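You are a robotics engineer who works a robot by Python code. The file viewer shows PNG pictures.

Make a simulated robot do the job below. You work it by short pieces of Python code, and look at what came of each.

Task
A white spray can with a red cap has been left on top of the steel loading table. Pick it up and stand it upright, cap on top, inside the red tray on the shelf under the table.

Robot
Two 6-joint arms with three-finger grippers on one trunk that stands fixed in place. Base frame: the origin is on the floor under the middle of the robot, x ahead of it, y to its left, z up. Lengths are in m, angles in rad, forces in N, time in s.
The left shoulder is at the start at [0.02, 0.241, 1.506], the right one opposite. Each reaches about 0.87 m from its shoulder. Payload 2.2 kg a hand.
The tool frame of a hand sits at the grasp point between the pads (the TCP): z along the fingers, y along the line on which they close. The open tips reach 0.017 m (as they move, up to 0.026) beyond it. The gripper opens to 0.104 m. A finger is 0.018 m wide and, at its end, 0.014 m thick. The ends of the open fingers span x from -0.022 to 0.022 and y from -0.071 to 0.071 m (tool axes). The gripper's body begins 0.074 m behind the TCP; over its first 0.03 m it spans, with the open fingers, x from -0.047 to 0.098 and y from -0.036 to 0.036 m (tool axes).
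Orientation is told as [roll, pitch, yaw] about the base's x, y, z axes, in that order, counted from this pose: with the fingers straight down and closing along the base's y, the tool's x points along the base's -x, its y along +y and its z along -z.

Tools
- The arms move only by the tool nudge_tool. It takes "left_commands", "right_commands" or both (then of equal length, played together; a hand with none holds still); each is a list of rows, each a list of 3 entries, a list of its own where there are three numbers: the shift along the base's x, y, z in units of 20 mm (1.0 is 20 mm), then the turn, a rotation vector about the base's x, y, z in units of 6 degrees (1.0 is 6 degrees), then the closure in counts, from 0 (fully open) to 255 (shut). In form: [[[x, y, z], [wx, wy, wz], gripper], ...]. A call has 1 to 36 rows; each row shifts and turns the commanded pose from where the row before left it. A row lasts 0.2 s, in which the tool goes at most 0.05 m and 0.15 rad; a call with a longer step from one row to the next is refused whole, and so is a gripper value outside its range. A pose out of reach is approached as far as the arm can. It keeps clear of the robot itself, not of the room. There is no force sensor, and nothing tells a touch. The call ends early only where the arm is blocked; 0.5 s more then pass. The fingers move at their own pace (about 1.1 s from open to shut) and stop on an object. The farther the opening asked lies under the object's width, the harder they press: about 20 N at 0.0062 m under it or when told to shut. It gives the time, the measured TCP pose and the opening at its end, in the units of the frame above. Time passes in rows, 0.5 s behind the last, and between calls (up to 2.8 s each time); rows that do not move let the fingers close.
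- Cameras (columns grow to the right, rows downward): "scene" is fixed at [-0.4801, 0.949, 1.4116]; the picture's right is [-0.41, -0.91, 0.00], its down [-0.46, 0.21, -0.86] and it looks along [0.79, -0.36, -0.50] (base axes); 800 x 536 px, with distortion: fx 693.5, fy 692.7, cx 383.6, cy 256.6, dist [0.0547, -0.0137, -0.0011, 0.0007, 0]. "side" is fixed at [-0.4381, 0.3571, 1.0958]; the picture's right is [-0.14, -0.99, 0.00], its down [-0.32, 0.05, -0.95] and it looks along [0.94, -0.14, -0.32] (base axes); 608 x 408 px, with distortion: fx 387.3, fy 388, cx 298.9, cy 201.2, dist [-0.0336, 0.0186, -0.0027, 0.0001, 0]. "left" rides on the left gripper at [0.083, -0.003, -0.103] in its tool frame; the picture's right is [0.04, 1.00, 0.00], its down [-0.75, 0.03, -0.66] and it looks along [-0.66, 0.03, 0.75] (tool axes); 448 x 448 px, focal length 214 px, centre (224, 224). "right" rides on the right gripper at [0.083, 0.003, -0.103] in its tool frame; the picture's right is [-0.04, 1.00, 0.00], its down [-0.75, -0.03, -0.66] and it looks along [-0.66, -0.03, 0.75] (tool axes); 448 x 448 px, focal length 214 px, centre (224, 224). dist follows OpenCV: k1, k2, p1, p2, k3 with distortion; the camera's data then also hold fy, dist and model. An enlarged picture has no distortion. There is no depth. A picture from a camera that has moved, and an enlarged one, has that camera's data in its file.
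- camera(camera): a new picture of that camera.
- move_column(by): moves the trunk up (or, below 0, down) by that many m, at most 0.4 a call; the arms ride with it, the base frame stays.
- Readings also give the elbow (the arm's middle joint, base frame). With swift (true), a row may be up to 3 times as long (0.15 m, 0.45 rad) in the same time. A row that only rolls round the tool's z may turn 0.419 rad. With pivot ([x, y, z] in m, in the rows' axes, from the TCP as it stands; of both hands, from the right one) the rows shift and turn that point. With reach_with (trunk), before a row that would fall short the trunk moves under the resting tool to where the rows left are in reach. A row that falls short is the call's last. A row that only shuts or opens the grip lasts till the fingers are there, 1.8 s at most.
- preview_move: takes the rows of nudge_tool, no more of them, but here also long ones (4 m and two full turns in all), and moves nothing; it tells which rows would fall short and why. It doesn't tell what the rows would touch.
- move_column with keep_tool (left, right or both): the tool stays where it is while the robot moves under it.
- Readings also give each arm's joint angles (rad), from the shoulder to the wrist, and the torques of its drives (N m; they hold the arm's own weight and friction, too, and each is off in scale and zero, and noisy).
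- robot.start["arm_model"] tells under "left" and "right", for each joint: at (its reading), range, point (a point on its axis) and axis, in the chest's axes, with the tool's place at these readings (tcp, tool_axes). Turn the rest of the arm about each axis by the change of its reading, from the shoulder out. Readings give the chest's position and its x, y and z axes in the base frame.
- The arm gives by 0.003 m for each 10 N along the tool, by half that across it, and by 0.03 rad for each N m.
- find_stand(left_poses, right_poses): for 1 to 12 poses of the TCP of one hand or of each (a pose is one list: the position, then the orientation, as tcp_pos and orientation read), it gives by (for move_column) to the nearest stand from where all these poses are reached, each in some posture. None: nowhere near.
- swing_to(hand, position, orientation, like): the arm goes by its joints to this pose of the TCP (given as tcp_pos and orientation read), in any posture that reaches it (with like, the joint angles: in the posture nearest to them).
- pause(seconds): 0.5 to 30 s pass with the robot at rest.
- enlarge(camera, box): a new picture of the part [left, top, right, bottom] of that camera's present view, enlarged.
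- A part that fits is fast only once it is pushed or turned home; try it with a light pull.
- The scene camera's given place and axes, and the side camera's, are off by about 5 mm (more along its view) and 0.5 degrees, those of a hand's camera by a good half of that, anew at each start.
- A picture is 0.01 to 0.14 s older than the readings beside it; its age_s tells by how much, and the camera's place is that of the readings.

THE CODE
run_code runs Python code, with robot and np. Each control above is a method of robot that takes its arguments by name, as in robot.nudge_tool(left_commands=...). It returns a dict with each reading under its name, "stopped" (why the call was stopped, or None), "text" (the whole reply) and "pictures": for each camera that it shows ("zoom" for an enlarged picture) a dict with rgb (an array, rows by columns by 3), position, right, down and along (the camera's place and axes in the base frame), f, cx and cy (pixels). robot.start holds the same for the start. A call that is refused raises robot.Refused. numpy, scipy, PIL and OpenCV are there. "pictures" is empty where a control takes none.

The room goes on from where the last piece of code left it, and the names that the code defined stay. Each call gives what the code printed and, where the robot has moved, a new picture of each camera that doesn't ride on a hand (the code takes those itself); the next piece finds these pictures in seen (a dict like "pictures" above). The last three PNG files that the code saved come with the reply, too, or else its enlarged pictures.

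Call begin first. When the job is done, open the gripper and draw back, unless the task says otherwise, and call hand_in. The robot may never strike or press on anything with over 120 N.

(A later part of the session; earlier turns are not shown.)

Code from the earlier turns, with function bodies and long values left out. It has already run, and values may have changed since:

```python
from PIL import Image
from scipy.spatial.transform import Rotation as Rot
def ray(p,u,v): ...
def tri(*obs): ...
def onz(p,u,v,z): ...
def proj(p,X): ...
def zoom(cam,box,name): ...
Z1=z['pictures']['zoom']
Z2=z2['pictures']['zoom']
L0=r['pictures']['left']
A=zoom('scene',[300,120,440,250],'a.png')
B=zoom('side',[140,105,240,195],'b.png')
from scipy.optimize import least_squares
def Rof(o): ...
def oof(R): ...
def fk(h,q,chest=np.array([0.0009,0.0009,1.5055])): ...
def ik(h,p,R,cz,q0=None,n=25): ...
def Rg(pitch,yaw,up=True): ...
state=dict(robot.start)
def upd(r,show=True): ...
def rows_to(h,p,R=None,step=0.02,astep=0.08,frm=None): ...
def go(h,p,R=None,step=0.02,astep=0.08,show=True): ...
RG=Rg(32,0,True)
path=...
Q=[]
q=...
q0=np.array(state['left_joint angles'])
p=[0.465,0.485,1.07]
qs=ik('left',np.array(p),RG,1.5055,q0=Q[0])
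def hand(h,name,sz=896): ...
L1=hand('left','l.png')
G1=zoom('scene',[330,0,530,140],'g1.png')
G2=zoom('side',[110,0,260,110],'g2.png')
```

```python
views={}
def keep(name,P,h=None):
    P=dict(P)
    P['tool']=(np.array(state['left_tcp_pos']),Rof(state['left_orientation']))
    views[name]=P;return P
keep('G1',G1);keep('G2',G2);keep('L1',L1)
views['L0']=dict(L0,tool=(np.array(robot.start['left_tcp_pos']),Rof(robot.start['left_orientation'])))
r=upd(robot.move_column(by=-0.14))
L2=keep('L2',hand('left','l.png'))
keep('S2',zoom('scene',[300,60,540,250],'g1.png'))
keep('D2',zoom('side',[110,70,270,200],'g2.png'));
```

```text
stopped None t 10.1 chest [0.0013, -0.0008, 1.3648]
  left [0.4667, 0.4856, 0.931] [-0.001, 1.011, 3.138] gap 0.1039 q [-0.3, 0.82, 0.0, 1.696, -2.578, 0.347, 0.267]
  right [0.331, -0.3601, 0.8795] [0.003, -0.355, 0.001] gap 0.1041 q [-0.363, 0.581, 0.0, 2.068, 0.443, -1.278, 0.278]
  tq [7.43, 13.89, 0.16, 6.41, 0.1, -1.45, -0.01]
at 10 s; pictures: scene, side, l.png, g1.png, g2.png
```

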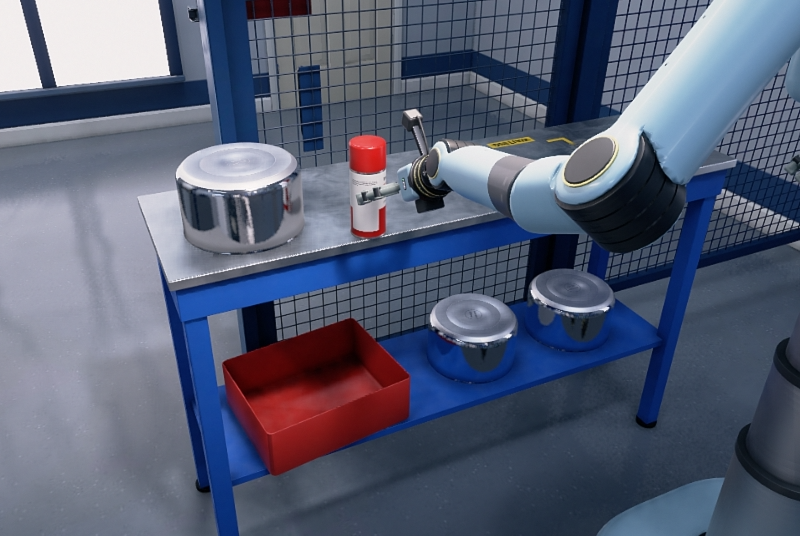

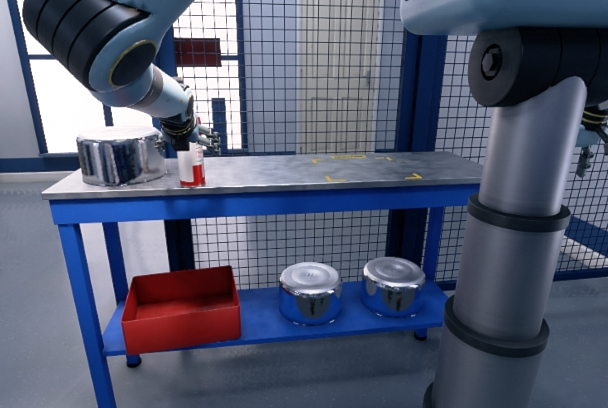

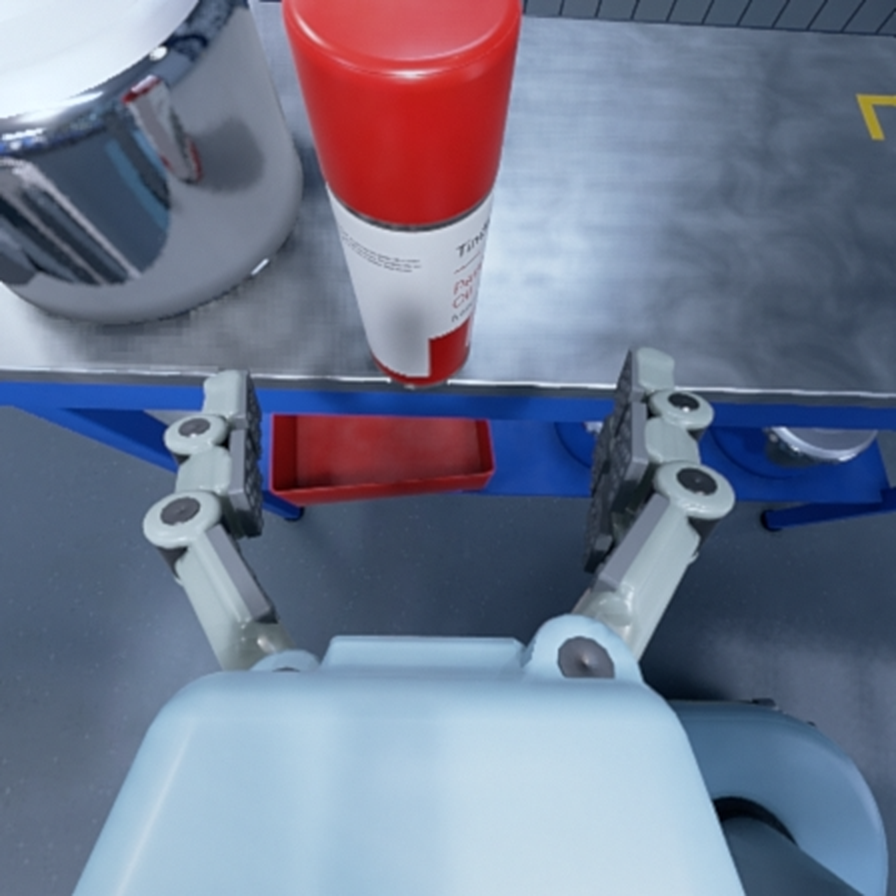

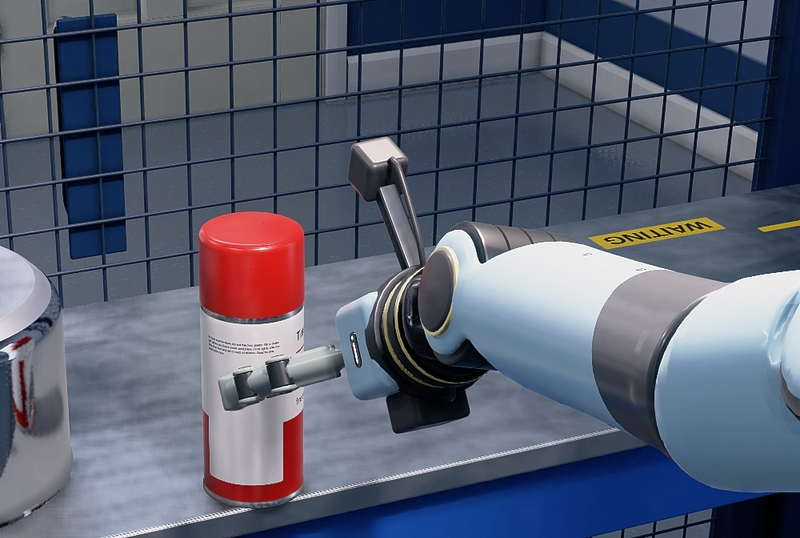

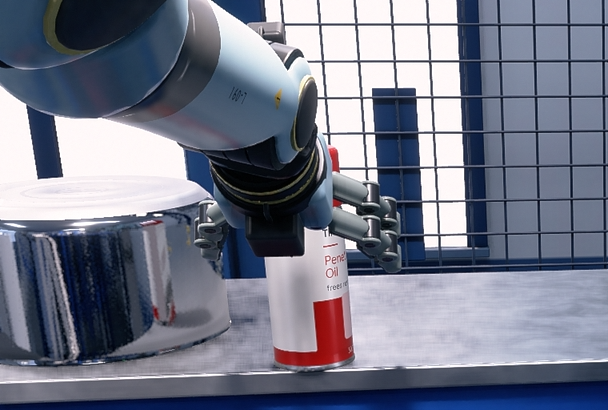

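```python
Rr=Rof([0,-1.0,0]);pr=[0.42,-0.36,1.0]
rows=rows_to('right',pr,Rr)
t=robot.preview_move(right_commands=rows)['text'];print(t)
if 'every row' in t:
    go('right',pr,Rr)
    r=upd(robot.move_column(by=-0.2))
    L3=keep('L3',hand('left','l3.png'))
    r=upd(robot.move_column(by=-0.18))
    L4=keep('L4',hand('left','l4.png'))
    keep('S4',zoom('scene',[200,240,560,490],'g1.png'))
```

```text
every row is in reach
stopped None t 12.3 chest [0.0014, -0.0007, 1.3647]
  left [0.4656, 0.4867, 0.9305] [-0.001, 1.011, 3.138] gap 0.1039 q [-0.298, 0.819, 0.0, 1.696, -2.578, 0.347, 0.265]
  right [0.42, -0.3615, 0.9972] [0.001, -0.997, -0.005] gap 0.1041 q [-0.428, 0.723, 0.0, 2.199, 0.133, -0.738, 0.623]
  tq [6.66, 14.39, 0.01, 6.9, -0.05, -1.38, 0.05]
stopped None t 15.3 chest [0.0204, -0.0, 1.1651]
  left [0.4645, 0.4848, 0.7295] [-0.001, 1.011, 3.138] gap 0.1039 q [-0.305, 0.869, 0.0, 1.74, -2.691, 0.311, 0.429]
  right [0.4194, -0.3607, 0.8] [0.0, -0.997, -0.005] gap 0.1041 q [-0.429, 0.78, 0.0, 2.244, 0.065, -0.723, 0.733]
  tq [6.53, 13.81, -0.05, 6.1, -0.01, -1.38, 0.03]
stopped None t 18.0 chest [0.0616, -0.0012, 0.9865]
  left [0.4504, 0.4842, 0.517] [0.005, 0.937, -3.139] gap 0.1039 q [-0.311, 0.922, 0.0, 1.782, -2.876, 0.272, 0.667]
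  right [0.4205, -0.3619, 0.6191] [0.001, -0.998, -0.006] gap 0.1041 q [-0.454, 0.939, 0.0, 2.327, -0.154, -0.693, 1.058]
  tq [4.71, 13.27, -0.02, 5.55, -0.02, -1.13, 0.01]
at 18 s; pictures: scene, side, l3.png, l4.png, g1.png
```

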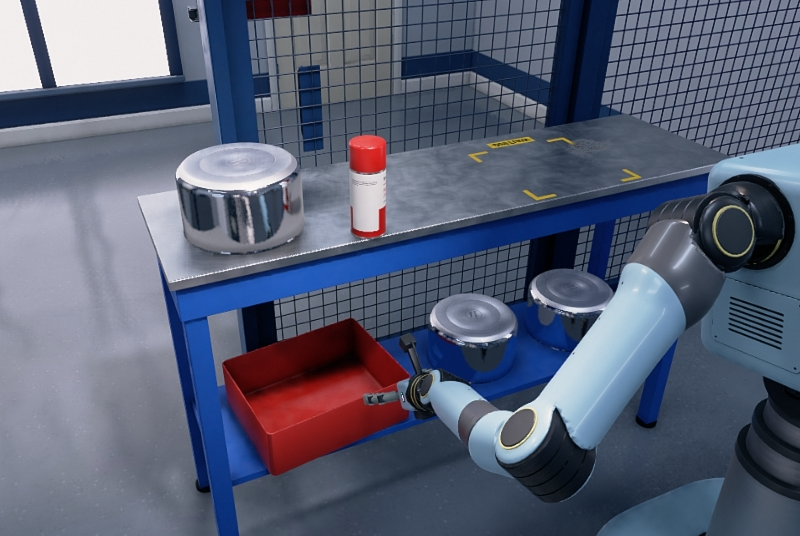

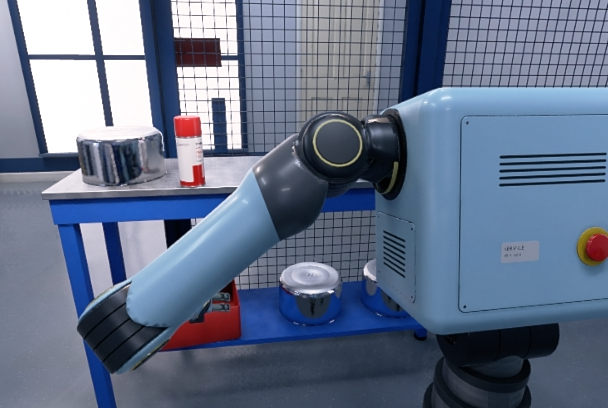

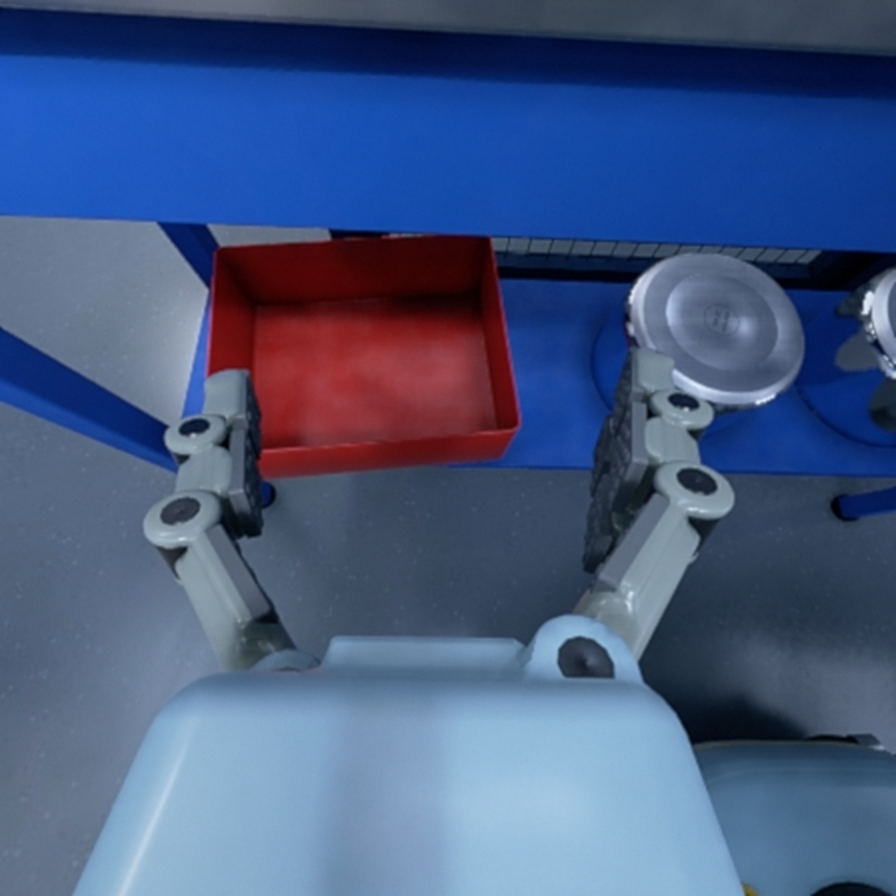

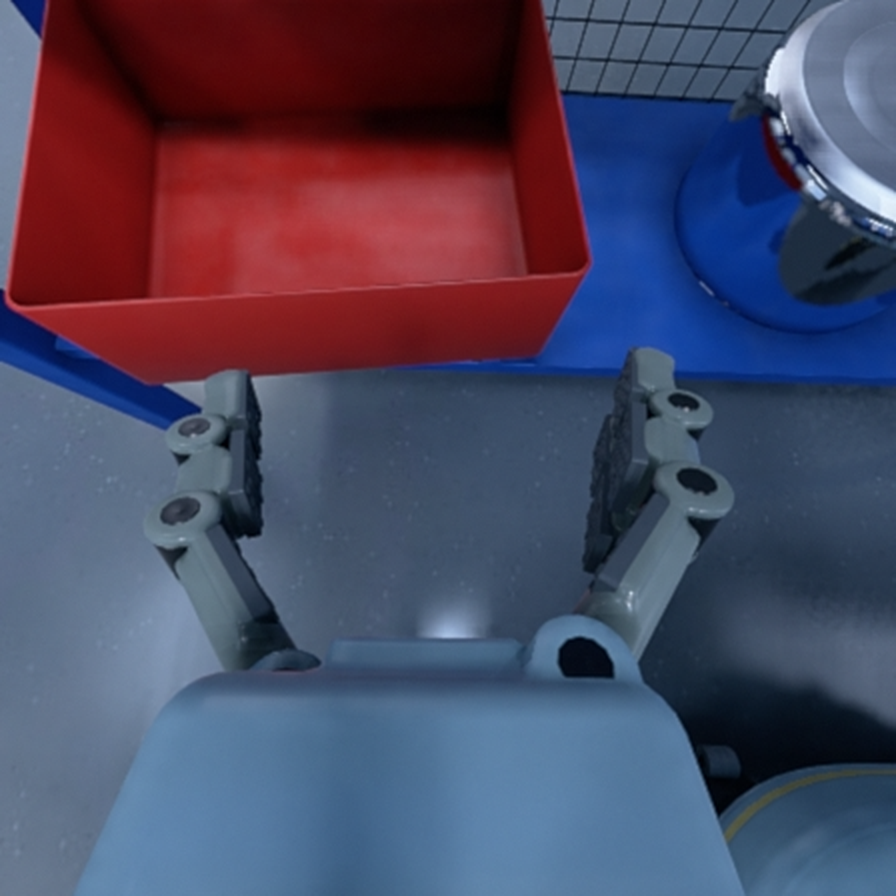

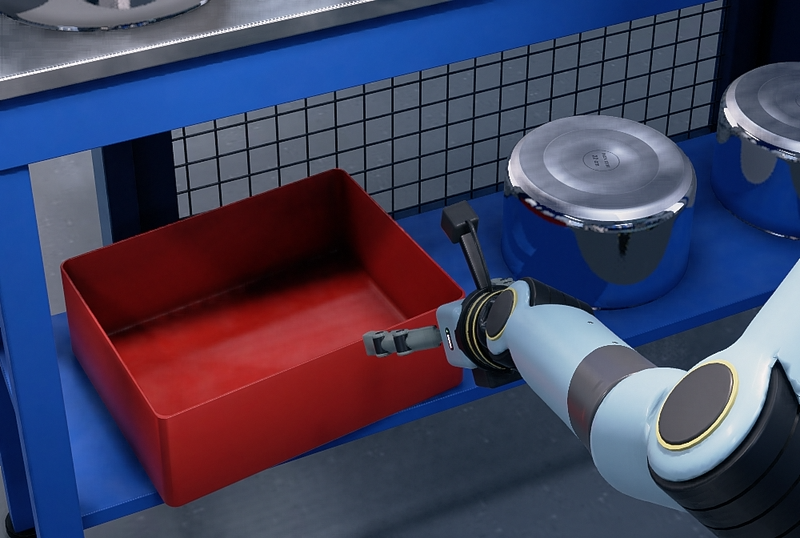

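```python
print(state['chest position'],state['chest axes'],state['trunk travel left (down, up)'])
V=dict(views);V.update(Z1=Z1,Z2=Z2,A=A,B=B)
camof={'Z1':'scene','A':'scene','G1':'scene','S2':'scene','S4':'scene','Z2':'side','B':'side','G2':'side','D2':'side'}
for k in ('L0','L1','L2','L3','L4'): camof[k]='hand'
obs={
 'tabFL':dict(Z1=(237,247),Z2=(77,126),L0=(895,446),L1=(30,434)),
 'tabBL':dict(Z1=(195,130),Z2=(129,92)),
 'trayFL':dict(Z1=(372,449),Z2=(186,301),L0=(642,297),L1=(301,513),L2=(272,492),L4=(9,304),S4=(162,417)),
 'trayFR':dict(Z1=(560,374),Z2=(345,278),L0=(451,308),L1=(483,497),L2=(494,472),L3=(519,428),L4=(588,270)),
 'trayBR':dict(Z1=(483,294),Z2=(334,224),L3=(489,237),S4=(339,169)),
 'trayBL':dict(Z1=(309,353),Z2=(202,239),L3=(217,248),S4=(63,263)),
 'trayFLb':dict(Z1=(378,505),Z2=(193,345),L0=(621,275),L4=(149,384),S4=(172,506)),
 'trayFRb':dict(Z1=(559,429),Z2=(346,322),L0=(452,287),L3=(502,458),L4=(537,357),L2=(484,489)),
 'cantop':dict(A=(390,88),B=(291,54),L1=(419,310)),
 'yelBL':dict(Z1=(646,72),Z2=(443,81),L1=(743,223),L2=(856,94)),
 'yelFL':dict(Z1=(730,134),Z2=(464,109),L1=(794,446)),
 'labelRed':dict(A=(437,369),B=(317,276),L2=(429,339)),
}
names=list(obs);hv=['L0','L1','L2','L3','L4']
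def corr(k,x):
    P=dict(V[k]);M=np.c_[P['right'],P['down'],P['along']]
    c={'scene':0,'side':1,'hand':2}[camof[k]]
    pos=P['position']+M@x[6*c:6*c+3];M=M@Rot.from_rotvec(x[6*c+3:6*c+6]).as_matrix()
    if c==2 and k in hv:
        j=18+6*hv.index(k);pos=pos+x[j:j+3];M=Rot.from_rotvec(x[j+3:j+6]).as_matrix()@M
    P.update(position=pos,right=M[:,0],down=M[:,1],along=M[:,2]);return P
sc=lambda k:0.5 if camof[k]=='hand' else 1
X0=np.array([tri(*[(V[k],u*sc(k),v*sc(k)) for k,(u,v) in obs[n].items()])[0] for n in names])
sig=np.r_[[.005,.005,.008],[.009]*3,[.005,.005,.008],[.009]*3,[.003]*3,[.005]*3,np.tile([.001]*3+[.003]*3,5)]
def res(y):
    x=y[:48];X=y[48:].reshape(-1,3);C={k:corr(k,x) for k in camof};o=[x/sig]
    for n,Xn in zip(names,X):
        for k,(u,v) in obs[n].items():
            o.append((proj(C[k],Xn)-np.array([u,v])*sc(k))/(1.0 if camof[k]=='hand' else 1.5))
    return np.concatenate(o)
S=least_squares(res,np.r_[np.zeros(48),X0.ravel()],loss='soft_l1',x_scale=0.01)
xc=S.x[:48];print(xc.reshape(-1,6));print('rms',np.sqrt(np.mean(S.fun[48:]**2)))
cov=np.linalg.inv(S.jac.T@S.jac);sd=np.sqrt(np.diag(cov))[48:].reshape(-1,3)
PT=dict(zip(names,S.x[48:].reshape(-1,3)))
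for n,s_ in zip(names,sd): print(n,PT[n],s_)
C={k:corr(k,xc) for k in camof}
```

```text
[0.0616, -0.0012, 0.9865] [[0.972, 0.0, -0.2351], [0.0, 1.0, 0.0], [0.2351, 0.0, 0.972]] [-0.178, 0.564]
[[ 0.0024 -0.0023  0.0113  0.0024  0.0027 -0.0021]
 [-0.0029  0.002  -0.0035 -0.0005 -0.0002 -0.0044]
 [ 0.0024  0.0021  0.0003  0.0037  0.005   0.0015]
 [-0.      0.0001  0.0002  0.0009 -0.0003  0.0007]
 [ 0.0002  0.     -0.0001 -0.0003 -0.0036 -0.0004]
 [ 0.0002 -0.0002  0.0003  0.     -0.0003 -0.0005]
 [-0.0002  0.0003 -0.0001  0.001   0.0009  0.0009]
 [-0.0003 -0.0002 -0.0002 -0.0007  0.0003 -0.0003]]
rms 1.2234599514123012
tabFL [0.5435 0.8594 0.8032] [0.0033 0.0032 0.0036]
tabBL [0.82   0.8651 0.8378] [0.0103 0.0037 0.0063]
trayFL [0.5394 0.7235 0.4197] [0.0028 0.0026 0.0039]
trayFR [0.5784 0.395  0.4178] [0.0035 0.0021 0.0051]
trayBR [0.8374 0.4254 0.4171] [0.0092 0.0032 0.0081]
trayBL [0.796  0.7545 0.4208] [0.0059 0.0029 0.0056]
trayFLb [0.5406 0.7226 0.3019] [0.0033 0.0027 0.0049]
trayFRb [0.5777 0.3964 0.2989] [0.0035 0.0024 0.0063]
cantop [0.566  0.4963 0.9825] [0.003  0.0023 0.0029]
yelBL [0.8218 0.1327 0.8065] [0.0071 0.0052 0.0049]
yelFL [0.5486 0.1388 0.8099] [0.004  0.0037 0.0041]
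labelRed [0.5345 0.489  0.8655] [0.003  0.0021 0.003 ]
at 18 s; pictures: none, as the robot has not moved
```

```python
def onplane(P,u,v,n,p0):
    o,d=ray(P,u,v);return o+d*((np.array(p0)-o)@n)/(d@n)
def plane(P,a,b):
    o,d1=ray(P,*a);_,d2=ray(P,*b);n=np.cross(d1,d2);return n/np.linalg.norm(n),o
n,o=plane(C['L3'],(0,108),(448,125.5))
for u,v in ((30,164),(300,97),(600,23)): print('apron',onplane(C['S4'],u,v,n,o))
for u,v in ((130,165),(300,158),(600,145)): print('apron side',onplane(C['Z2'],u,v,n,o))
n,o=plane(C['L2'],(0,184),(448,196))
for u,v in ((330,490),(600,435)): print('table edge',onplane(C['S2'],u,v,n,o))
def tool(k,X):
    p,R=V[k]['tool'];return R.T@(X-p)
# box corners
for a,b in (((365,483),(239,298)),((474,451),(280,300))):
    X,e=tri((C['G1'],*a),(C['G2'],*b));print('box',tool('G1',X),e,X-V['G1']['tool'][0])
for a,b in (((394,433),(254,255)),((469,416),(298,256))):
    X,e=tri((C['S2'],*a),(C['D2'],*b));print('box',tool('S2',X),e,X-V['S2']['tool'][0])
p,R=V['S2']['tool']
for nm,uv,y in (('cam top near',(375,162),-.014),('cam top front',(351,145),-.014),('cam top far',(389,137),.014),('cam top far rear',(408,159),.014),('box',(394,433),-.018),('box',(386,402),-.018),('body low',(358,400),-.036),('body top',(337,310),-.036),('tip',(218,380),-.06),('tip',(226,411),-.06)):
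    X=onplane(C['S2'],*uv,R[:,1],p+R[:,1]*y);print(nm,tool('S2',X),X-p)
# can silhouette in L2
for k,lft,rgt in (('L2',((141.5,10),(164,94)),((260.5,10),(246.5,96))),):
    n1,o=plane(C[k],*lft);n2,_=plane(C[k],*rgt);print(n1,n2)
    for rad in (.0325,.033):
        s1=np.sign(n1@(PT['cantop']-o));s2=np.sign(n2@(PT['cantop']-o))
        z=0.95
        Xs=np.linalg.solve(np.array([s1*n1[:2],s2*n2[:2]]),[rad+s1*(n1@o-n1[2]*z),rad+s2*(n2@o-n2[2]*z)]);print(rad,Xs)
for k,w in (('A',153),('B',121),('L1',54)):
    P=C[k];print('dia',w/P['f']*((PT['cantop']-[0,0,.005]-P['position'])@P['along']))
print('bottom',tri((C['A'],393,462),(C['B'],318,361)))
print('chime',onplane(C['A'],390,221,np.array([-.92,.39,0]),PT['cantop']+.033*np.array([-.92,.39,0])),onplane(C['A'],393,494,np.array([-.92,.39,0]),PT['cantop']+.033*np.array([-.92,.39,0])))
```

```text
apron [0.5436 0.8062 0.7218]
apron [0.5383 0.5782 0.7283]
apron [0.5329 0.2879 0.7353]
apron side [0.5392 0.7805 0.7265]
apron side [0.5442 0.4685 0.7227]
apron side [ 0.5521 -0.1633  0.7175]
table edge [0.5409 0.4537 0.8067]
table edge [0.5439 0.247  0.8026]
box [-0.0479 -0.0151 -0.0885] [0.0001, 0.0001] [-0.1004  0.0152  0.0065]
box [-0.0542  0.013  -0.1124] [0.0085, 0.0085] [-0.1241 -0.0128  0.0137]
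box [-0.0488 -0.0156 -0.0901] [0.0002, 0.0002] [-0.1022  0.0158  0.0065]
box [-0.0532  0.0172 -0.1104] [0.0052, 0.0052] [-0.1218 -0.0168  0.0135]
cam top near [ 0.087  -0.014  -0.1362] [-0.0691  0.0141  0.1461]
cam top front [ 0.1024 -0.014  -0.1125] [-0.0409  0.014   0.1465]
cam top far [ 0.1061  0.014  -0.1015] [-0.0297 -0.014   0.1437]
cam top far rear [ 0.0897  0.014  -0.1178] [-0.0522 -0.0139  0.1386]
box [-0.0489 -0.018  -0.0957] [-0.107   0.0183  0.0094]
box [-0.0318 -0.018  -0.0943] [-0.0968  0.0183  0.0231]
body low [-0.0283 -0.036  -0.0998] [-0.0995  0.0363  0.029 ]
body top [ 0.0204 -0.036  -0.0984] [-0.0725  0.0362  0.0695]
tip [ 0.0086 -0.06    0.0379] [ 0.0369  0.0599 -0.0128]
tip [-0.0103 -0.06    0.0361] [ 0.0253  0.0599 -0.0278]
[-0.2942  0.9557 -0.0034] [0.1401 0.9901 0.0037]
0.0325 [0.5696 0.4968]
0.033 [0.5719 0.497 ]
dia 0.06352455103238776
dia 0.06635613285472601
dia 0.06241485881090389
bottom (array([0.566 , 0.4964, 0.8073]), [0.0003, 0.0003])
chime [0.5359 0.5098 0.9371] [0.5358 0.5096 0.8088]
at 18 s; pictures: none, as the robot has not moved
```

```python
def chest_of(cz):
    return np.array([np.interp(cz,[.8,.9865,1.1651,1.25,1.6],[.104,.0616,.0204,.001,.001]),0,cz])
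def ik2(p,R,cz,q0,h='left'):
    c=chest_of(cz);b=np.arcsin(c[0]/.26);Rc=Rot.from_rotvec([0,b,0]).as_matrix()
    s_=ik(h,Rc.T@(np.array(p)-c)+np.array([.0009,.0009,cz]),Rc.T@R,cz,q0=q0)
    return s_[0] if s_ else None
qq=np.array([-0.3,.85,0,1.7,-2.5,.35,.3])
print(ik2([.4645,.4848,.7295],RG,1.1651,qq))
for yaw in (0,-6,-12):
  for y in (.47,.50,.53):
    for dz in (.38,.42,.46):
        o=[ik2([.475,y,cz-dz],Rg(32,yaw),cz,qq) for cz in (1.365,.55+dz)]
        print(yaw,y,dz,[None if a is None else a.round(2).tolist() for a in o])
for yaw in (0,-6):
  for cz in (.99,.92,.88,.84):
    print(yaw,cz,[None if a is None else a.round(2).tolist() for a in (ik2(p,Rg(32,yaw),cz,qq) for p in ([.55,.52,.55],[.72,.54,.405]))])
```

```text
[-0.3072  0.8685  0.      1.7419 -2.6987  0.312   0.437 ]
0 0.47 0.38 [[-0.31, 0.93, 0.0, 1.85, -2.69, 0.47, 0.51], None]
0 0.47 0.42 [[-0.27, 0.8, 0.0, 1.74, -2.63, 0.42, 0.31], None]
0 0.47 0.46 [[-0.23, 0.7, 0.0, 1.62, -2.53, 0.36, 0.1], [-0.23, 0.82, 0.0, 1.76, -2.85, 0.28, 0.53]]
0 0.5 0.38 [[-0.33, 1.01, 0.0, 1.78, -2.61, 0.38, 0.49], None]
0 0.5 0.42 [[-0.28, 0.87, 0.0, 1.68, -2.5, 0.36, 0.23], None]
0 0.5 0.46 [[-0.23, 0.75, 0.0, 1.56, -2.36, 0.32, -0.03], [-0.24, 0.89, 0.0, 1.69, -2.74, 0.2, 0.49]]
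0 0.53 0.38 [[-0.34, 1.06, 0.0, 1.71, -2.47, 0.31, 0.4], None]
0 0.53 0.42 [[-0.27, 0.92, 0.0, 1.6, -2.3, 0.3, 0.08], None]
0 0.53 0.46 [[-0.21, 0.8, 0.0, 1.48, -2.11, 0.28, -0.24], [-0.24, 0.94, 0.0, 1.62, -2.49, 0.14, 0.28]]
-6 0.47 0.38 [[-0.32, 0.98, 0.0, 1.81, -2.42, 0.39, 0.24], None]
-6 0.47 0.42 [[-0.27, 0.84, 0.0, 1.7, -2.31, 0.37, -0.02], None]
-6 0.47 0.46 [[-0.23, 0.73, 0.0, 1.58, -2.16, 0.35, -0.29], [-0.23, 0.86, 0.0, 1.72, -2.38, 0.21, 0.06]]
-6 0.5 0.38 [[-0.33, 1.04, 0.0, 1.73, -2.25, 0.31, 0.13], None]
-6 0.5 0.42 [[-0.27, 0.9, 0.0, 1.63, -2.1, 0.33, -0.18], None]
-6 0.5 0.46 [[-0.22, 0.78, 0.0, 1.51, -1.93, 0.32, -0.48], [-0.23, 0.92, 0.0, 1.65, -2.03, 0.16, -0.24]]
-6 0.53 0.38 [[-0.33, 1.09, 0.0, 1.65, -1.98, 0.26, -0.11], None]
-6 0.53 0.42 [[-0.26, 0.94, 0.0, 1.55, -1.83, 0.3, -0.42], None]
-6 0.53 0.46 [[-0.2, 0.82, 0.0, 1.42, -1.68, 0.33, -0.7], [-0.23, 0.96, 0.0, 1.56, -1.48, 0.15, -0.75]]
-12 0.47 0.38 [[-0.31, 1.01, 0.0, 1.75, -2.05, 0.35, -0.15], None]
-12 0.47 0.42 [[-0.26, 0.87, 0.0, 1.65, -1.94, 0.37, -0.41], [-0.33, 1.1, 0.0, 1.81, -2.37, 0.1, 0.22]]
-12 0.47 0.46 [[-0.21, 0.76, 0.0, 1.53, -1.81, 0.38, -0.66], [-0.22, 0.89, 0.0, 1.67, -1.75, 0.21, -0.59]]
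-12 0.5 0.38 [[-0.32, 1.06, 0.0, 1.68, -1.79, 0.31, -0.37], None]
-12 0.5 0.42 [[-0.25, 0.92, 0.0, 1.57, -1.7, 0.36, -0.61], [-0.34, 1.16, 0.0, 1.73, -1.21, 0.05, -0.89]]
-12 0.5 0.46 [[-0.19, 0.8, 0.0, 1.45, -1.59, 0.39, -0.85], [-0.22, 0.94, 0.0, 1.59, -1.35, 0.22, -0.95]]
-12 0.53 0.38 [[-0.31, 1.09, 0.0, 1.59, -1.49, 0.31, -0.64], None]
-12 0.53 0.42 [[-0.24, 0.95, 0.0, 1.48, -1.46, 0.37, -0.83], None]
-12 0.53 0.46 [[-0.17, 0.84, 0.0, 1.36, -1.4, 0.42, -1.03], [-0.2, 0.97, 0.0, 1.5, -1.04, 0.26, -1.24]]
0 0.99 [[0.05, 0.82, 0.0, 1.54, -2.27, 0.35, -0.06], None]
0 0.92 [[-0.07, 1.12, 0.0, 1.77, -2.59, 0.33, 0.58], None]
0 0.88 [None, [0.82, 0.52, 0.0, 0.74, -1.86, 0.47, -0.96]]
0 0.84 [None, [0.75, 0.59, 0.0, 0.99, -2.07, 0.53, -0.64]]
-6 0.99 [[0.06, 0.84, 0.0, 1.49, -1.87, 0.36, -0.48], None]
-6 0.92 [[-0.07, 1.15, 0.0, 1.72, -2.16, 0.25, 0.14], None]
-6 0.88 [None, [0.88, 0.54, 0.0, 0.62, -1.67, 0.57, -1.23]]
-6 0.84 [None, [0.79, 0.6, 0.0, 0.91, -1.86, 0.6, -0.9]]
at 18 s; pictures: none, as the robot has not moved
```

```python
def margin(a):
    if a is None: return -9
    return min((a[5]-.0)/.4,(2.86+a[4])/.4,(1.45-a[1])/.5,(a[3]-.2)/.5,(2.5-a[3])/.4)
def best(xs,z,ys,yaws,czs,pitch=32,n=6):
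    out=[]
    for y in ys:
        for yaw in yaws:
            for cz in czs:
                a=ik2([xs,y,z],Rg(pitch,yaw),cz,np.array([0,.8,0,1.6,-2.2,.45,0]))
                out.append((round(margin(a),2),y,yaw,cz,None if a is None else a.round(2).tolist()))
    out.sort(key=lambda t:-t[0]);print('x',xs,'z',z)
    for o in out[:n]: print('  ',o)
best(.48,.55,(.32,.38,.44,.50),(-24,-16,-8,0),(1.04,1.0,.96))
best(.56,.55,(.46,.50,.54),(-16,-8,0),(1.0,.96,.92))
best(.62,.55,(.48,.52),(-12,-6,0),(.96,.92,.88,.86))
best(.72,.405,(.52,.54),(-6,0,6),(.9,.88,.86,.84))
```

```text
x 0.48 z 0.55
   (np.float64(1.29), 0.32, -24, 1.0, [-0.14, 0.59, 0.0, 1.89, -2.16, 0.52, -0.51])
   (np.float64(1.27), 0.32, -24, 1.04, [-0.11, 0.49, 0.0, 1.74, -2.05, 0.51, -0.74])
   (np.float64(1.24), 0.5, -24, 1.04, [-0.05, 0.83, 0.0, 1.32, -1.09, 0.56, -1.45])
   (np.float64(1.19), 0.32, -24, 0.96, [-0.16, 0.72, 0.0, 2.03, -2.28, 0.51, -0.26])
   (np.float64(1.18), 0.44, -24, 1.04, [-0.1, 0.76, 0.0, 1.5, -1.36, 0.47, -1.21])
   (np.float64(1.15), 0.32, -16, 1.04, [-0.14, 0.43, 0.0, 1.79, -2.36, 0.46, -0.43])
x 0.56 z 0.55
   (np.float64(1.29), 0.5, -16, 1.0, [0.15, 0.79, 0.0, 1.37, -1.55, 0.52, -0.95])
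   (np.float64(1.25), 0.54, -16, 1.0, [0.19, 0.82, 0.0, 1.24, -1.37, 0.57, -1.13])
   (np.float64(1.24), 0.46, -16, 1.0, [0.12, 0.73, 0.0, 1.48, -1.77, 0.5, -0.76])
   (np.float64(1.17), 0.46, -16, 0.96, [0.08, 0.85, 0.0, 1.63, -1.84, 0.47, -0.54])
   (np.float64(1.11), 0.46, -8, 0.96, [0.06, 0.82, 0.0, 1.7, -2.24, 0.44, -0.11])
   (np.float64(1.08), 0.46, -8, 1.0, [0.09, 0.7, 0.0, 1.56, -2.13, 0.43, -0.36])
x 0.62 z 0.55
   (np.float64(1.45), 0.48, -12, 0.96, [0.32, 0.72, 0.0, 1.43, -1.94, 0.59, -0.57])
   (np.float64(1.38), 0.48, -6, 0.96, [0.3, 0.7, 0.0, 1.49, -2.18, 0.55, -0.3])
   (np.float64(1.35), 0.52, -12, 0.96, [0.35, 0.77, 0.0, 1.31, -1.75, 0.59, -0.74])
   (np.float64(1.33), 0.52, -6, 0.96, [0.32, 0.76, 0.0, 1.38, -1.98, 0.53, -0.48])
   (np.float64(1.29), 0.48, -6, 0.92, [0.29, 0.8, 0.0, 1.62, -2.23, 0.59, -0.12])
   (np.float64(1.28), 0.52, 0, 0.96, [0.31, 0.74, 0.0, 1.44, -2.25, 0.51, -0.18])
x 0.72 z 0.405
   (np.float64(1.47), 0.52, -6, 0.84, [0.76, 0.58, 0.0, 0.99, -1.95, 0.59, -0.8])
   (np.float64(1.42), 0.54, -6, 0.84, [0.79, 0.6, 0.0, 0.91, -1.86, 0.6, -0.9])
   (np.float64(1.36), 0.52, -6, 0.86, [0.78, 0.55, 0.0, 0.88, -1.87, 0.56, -0.93])
   (np.float64(1.33), 0.52, 0, 0.84, [0.72, 0.56, 0.0, 1.06, -2.17, 0.53, -0.53])
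   (np.float64(1.33), 0.54, 0, 0.84, [0.75, 0.59, 0.0, 0.99, -2.07, 0.53, -0.64])
   (np.float64(1.24), 0.52, 0, 0.86, [0.74, 0.53, 0.0, 0.96, -2.09, 0.49, -0.66])
at 18 s; pictures: none, as the robot has not moved
```

```python
def safe_go(h,p,R=None,**k):
    rows=rows_to(h,p,R,k.get('step',.02),k.get('astep',.08))
    t=robot.preview_move(**{h+'_commands':rows[:36]})['text']
    if 'every row' not in t: print('NOT MOVED:',t);return False
    r=go(h,p,R,**k)
    return not r['stopped']
ok=safe_go('right',[0.40,-0.08,0.60],Rg(25,65,False))
ok=safe_go('left',[0.50,0.44,0.55],Rg(32,-16))
RP=hand('right','r.png')
```

```text
stopped None t 21.4 chest [0.0615, -0.0012, 0.9864]
  left [0.4512, 0.485, 0.5156] [0.003, 0.935, -3.139] gap 0.1039 q [-0.311, 0.92, 0.0, 1.782, -2.875, 0.272, 0.663]
  right [0.3991, -0.0764, 0.599] [-0.012, -1.134, 1.142] gap 0.1041 q [-0.082, 0.052, 0.0, 2.121, 1.065, -1.265, -1.152]
  tq [4.09, 14.1, -0.08, 5.78, -0.03, -1.11, 0.1]
stopped None t 22.7 chest [0.0616, -0.0011, 0.9864]
  left [0.5001, 0.441, 0.5502] [-0.003, 1.001, 2.861] gap 0.1039 q [-0.145, 0.892, 0.0, 1.737, -1.895, 0.321, -0.457]
  right [0.3993, -0.0767, 0.599] [-0.007, -1.135, 1.142] gap 0.1041 q [-0.082, 0.054, 0.0, 2.121, 1.065, -1.265, -1.15]
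  tq [5.68, 14.0, 0.29, 6.84, 0.28, -1.17, 0.11]
at 23 s; pictures: scene, side, r.png
```

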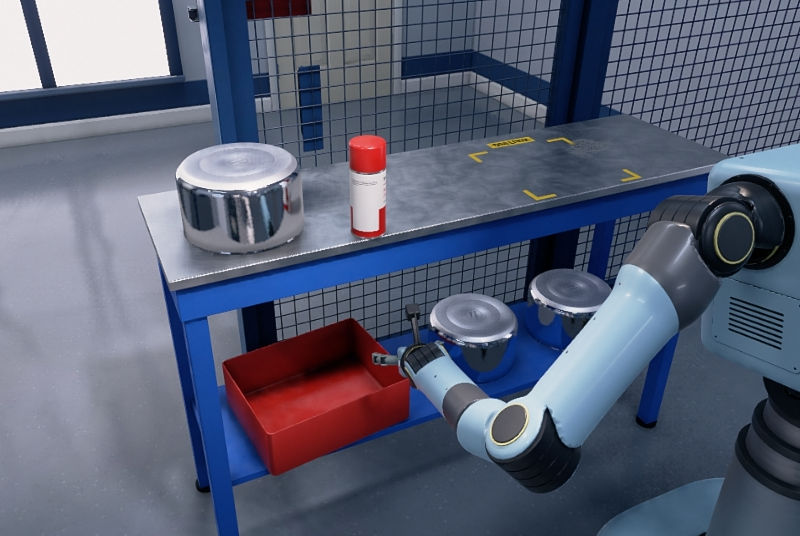

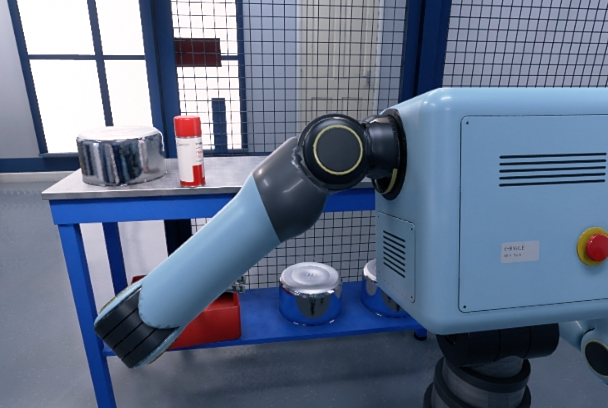

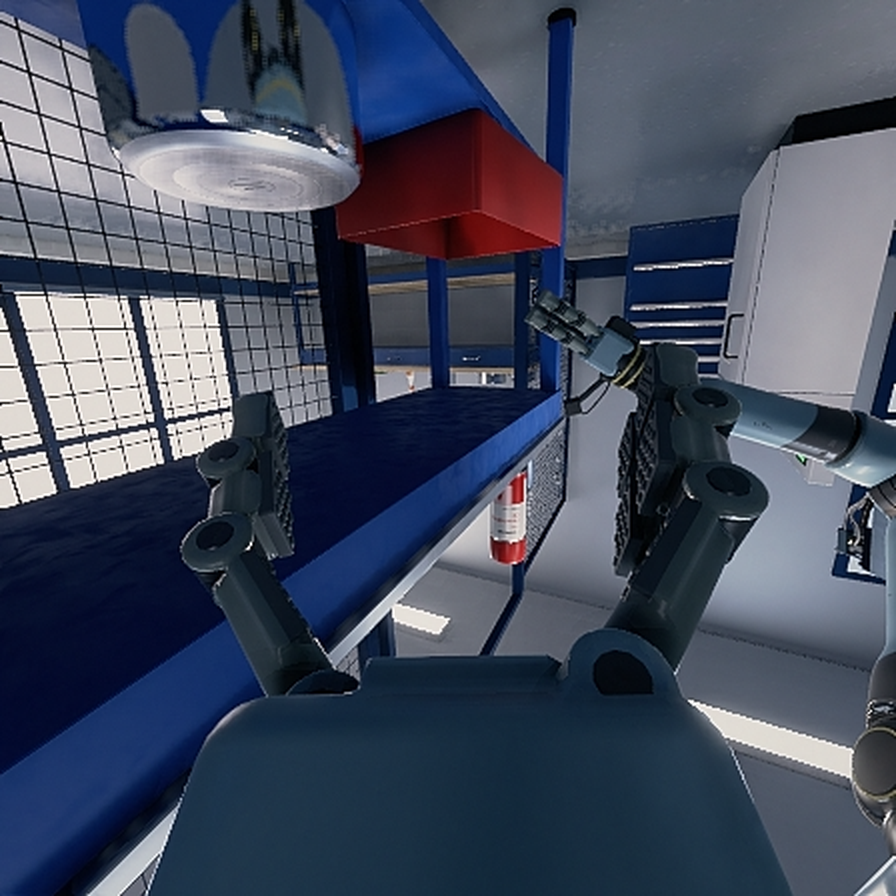

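```python
def side(name='r.png',center=(0.62,0.52,0.53),half=85):
    P=robot.camera(camera='right')['pictures']['right']
    u,v=proj(P,center);u=float(np.clip(u,half,448-half));v=float(np.clip(v,half,448-half))
    z=robot.enlarge(camera='right',box=[int(u-half),int(v-half),int(u+half),int(v+half)])['pictures']['zoom']
    im=Image.fromarray(z['rgb']).rotate(180).resize((896,896),Image.LANCZOS)
    im=im.point(lambda a:255*(a/255)**0.7);im.save(name);return z
ok=safe_go('left',[0.57,0.48,0.545],Rg(32,-10))
side('r1.png')
r=upd(robot.move_column(by=-0.06,keep_tool='left'))
print(r['chest axes'])
side('r2.png');
```

```text
stopped None t 24.2 chest [0.0616, -0.001, 0.9864]
  left [0.5704, 0.4787, 0.5464] [0.01, 1.018, 2.969] gap 0.1039 q [0.133, 0.754, 0.0, 1.497, -1.911, 0.45, -0.55]
  right [0.3992, -0.0766, 0.599] [-0.005, -1.135, 1.139] gap 0.1041 q [-0.082, 0.052, 0.0, 2.121, 1.065, -1.265, -1.15]
  tq [8.45, 15.1, 0.16, 7.3, 0.45, -1.18, 0.02]
stopped None t 25.8 chest [0.0802, -0.0002, 0.9267]
  left [0.5702, 0.479, 0.5462] [0.008, 1.018, 2.969] gap 0.1039 q [0.068, 0.972, 0.0, 1.714, -2.053, 0.394, -0.157]
  right [0.3987, -0.0789, 0.5404] [-0.008, -1.135, 1.143] gap 0.1041 q [-0.065, 0.063, 0.0, 2.164, 1.073, -1.253, -1.157]
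  tq [8.4, 15.47, 0.17, 5.56, 0.32, -1.45, 0.0]
[[0.9518, -0.0001, -0.3067], [0.0, 1.0, -0.0002], [0.3067, 0.0002, 0.9518]]
at 26 s; pictures: scene, side, r1.png, r2.png
```

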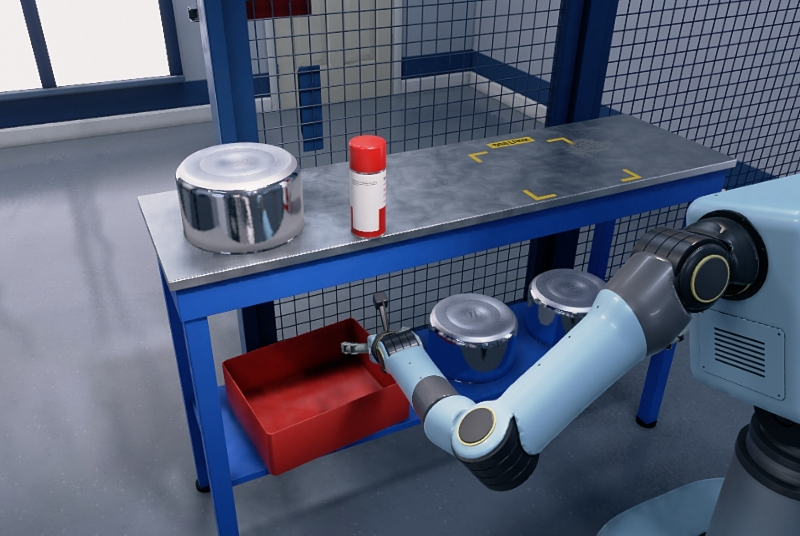

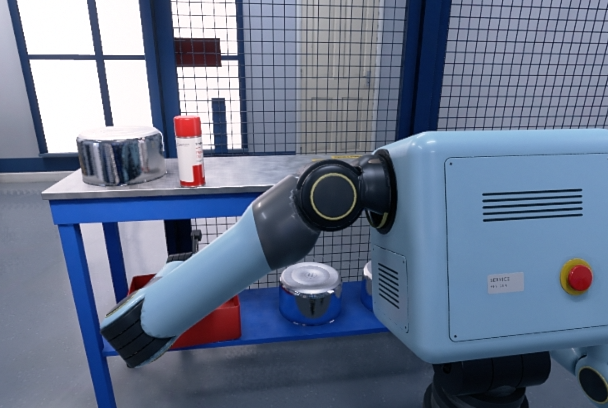

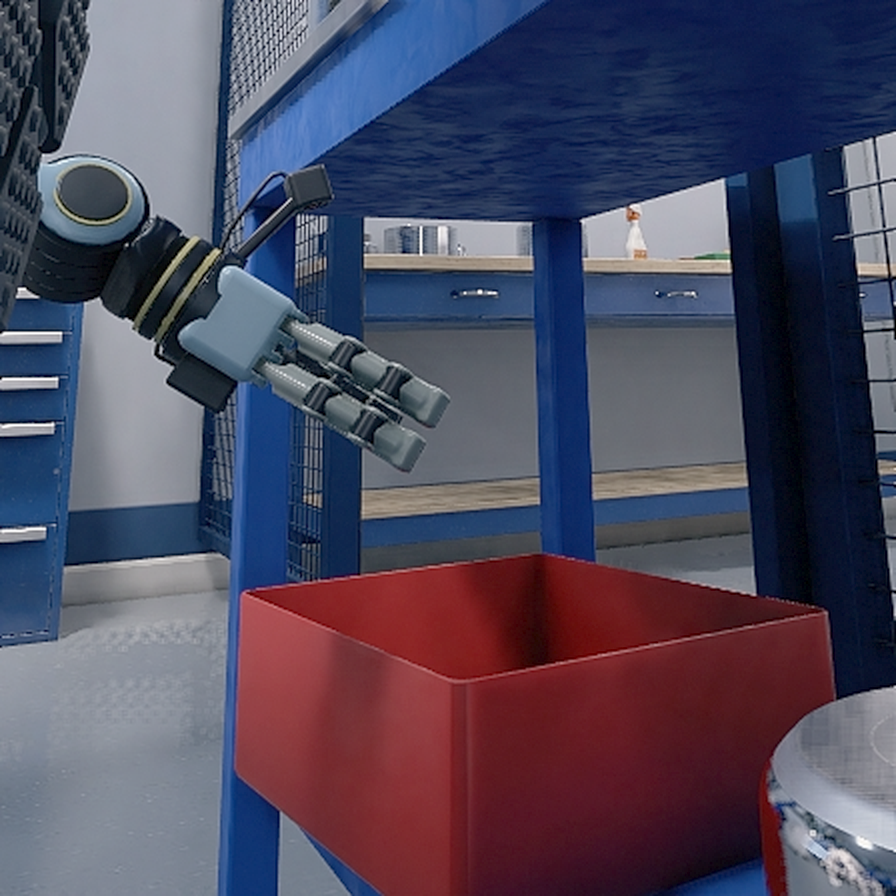

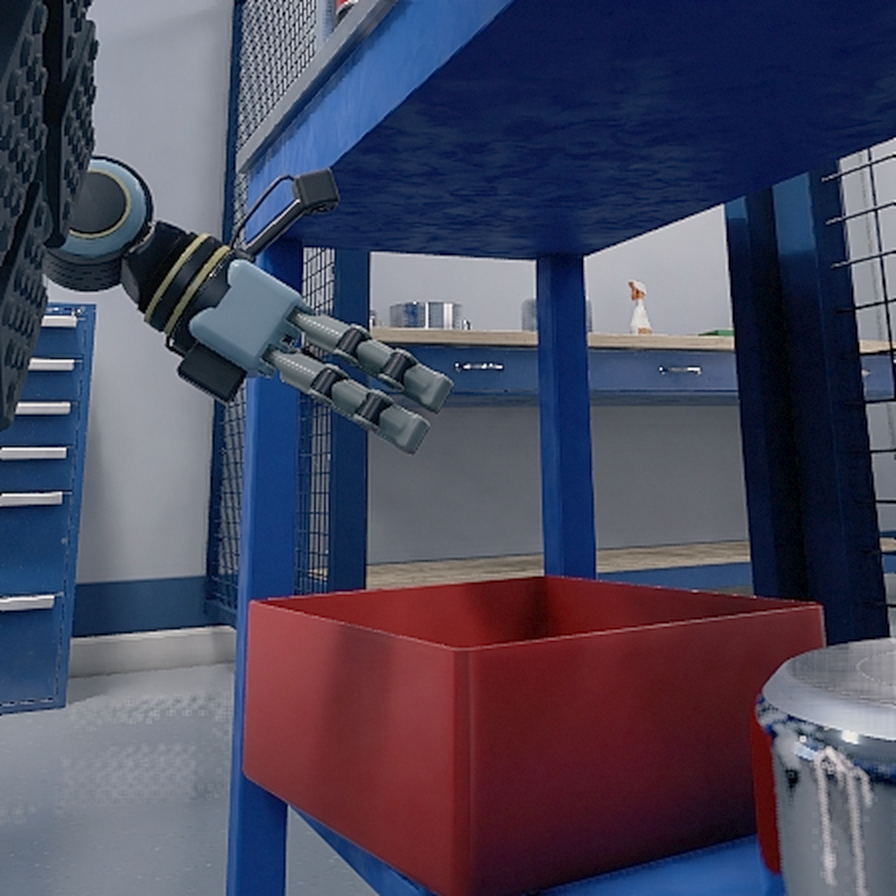

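```python
Rz=side('r2.png');n_=Rz['rgb'].shape[0]
def sp(u,v): return ((896-u)*n_/896,(896-v)*n_/896)
print(n_)
print('cam top',onplane(Rz,*sp(328,169),np.array([0,1,0]),[0,.47,0]))
for uv in ((510,0),(400,108),(345,160)): print('apron',onplane(Rz,*sp(*uv),np.array([1,0,0]),[.543,0,0]))
print('rim FR',onplane(Rz,*sp(460,648),np.array([0,1,0]),PT['trayFR']),'FL',onplane(Rz,*sp(250,601),np.array([0,1,0]),PT['trayFL']),'BR',onplane(Rz,*sp(822,604),np.array([0,1,0]),PT['trayBR']))
print('box',onplane(Rz,*sp(230,403),np.array([0,1,0]),[0,.48,0])-state['left_tcp_pos'],onplane(Rz,*sp(178,372),np.array([0,1,0]),[0,.483,0])-state['left_tcp_pos'])
ok=safe_go('left',[0.64,0.51,0.525],Rg(32,-6),step=.012)
if ok:
    r=upd(robot.move_column(by=-0.065,keep_tool='left'))
    ok=safe_go('left',[0.72,0.54,0.47],Rg(32,-2),step=.012)
    print(robot.preview_move(left_commands=rows_to('left',[0.72,0.54,0.40]))['text'])
side('r2.png');L5=keep('L5',hand('left','l.png'))
```

```text
448
cam top [0.5234 0.47   0.6969]
apron [0.543  0.2369 0.7186]
apron [0.543  0.3902 0.7143]
apron [0.543  0.5003 0.7125]
rim FR [0.5774 0.395  0.4241] FL [0.5389 0.7235 0.4249] BR [0.8399 0.4254 0.423 ]
box [-0.099   0.001   0.0089] [-0.1284  0.004   0.0266]
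stopped None t 27.7 chest [0.0802, -0.0003, 0.9266]
  left [0.639, 0.5099, 0.5256] [-0.009, 1.014, 3.029] gap 0.1039 q [0.387, 0.747, 0.0, 1.414, -2.053, 0.552, -0.414]
  right [0.3985, -0.0789, 0.5401] [-0.007, -1.134, 1.139] gap 0.1041 q [-0.065, 0.063, 0.0, 2.164, 1.073, -1.251, -1.159]
  tq [11.21, 15.86, 0.22, 7.44, 0.51, -1.39, 0.06]
stopped None t 29.3 chest [0.1018, -0.0001, 0.8631]
  left [0.6385, 0.5103, 0.5247] [-0.01, 1.014, 3.029] gap 0.1039 q [0.358, 0.958, 0.0, 1.639, -2.11, 0.55, -0.094]
  right [0.3989, -0.0798, 0.4743] [0.0, -1.133, 1.136] gap 0.1041 q [-0.038, 0.068, 0.0, 2.21, 1.08, -1.239, -1.173]
  tq [10.06, 16.29, 0.07, 5.99, 0.25, -1.49, 0.01]
stopped None t 31.6 chest [0.1017, -0.0001, 0.863]
  left [0.7209, 0.5414, 0.4683] [0.007, 1.011, 3.111] gap 0.1039 q [0.742, 0.656, 0.0, 1.143, -2.089, 0.618, -0.522]
  right [0.3987, -0.0797, 0.4741] [0.001, -1.133, 1.134] gap 0.1041 q [-0.038, 0.068, 0.0, 2.21, 1.08, -1.239, -1.173]
  tq [14.26, 14.01, 0.21, 8.16, 0.49, -1.27, 0.08]
every row is in reach
at 32 s; pictures: scene, side, r2.png, l.png
```

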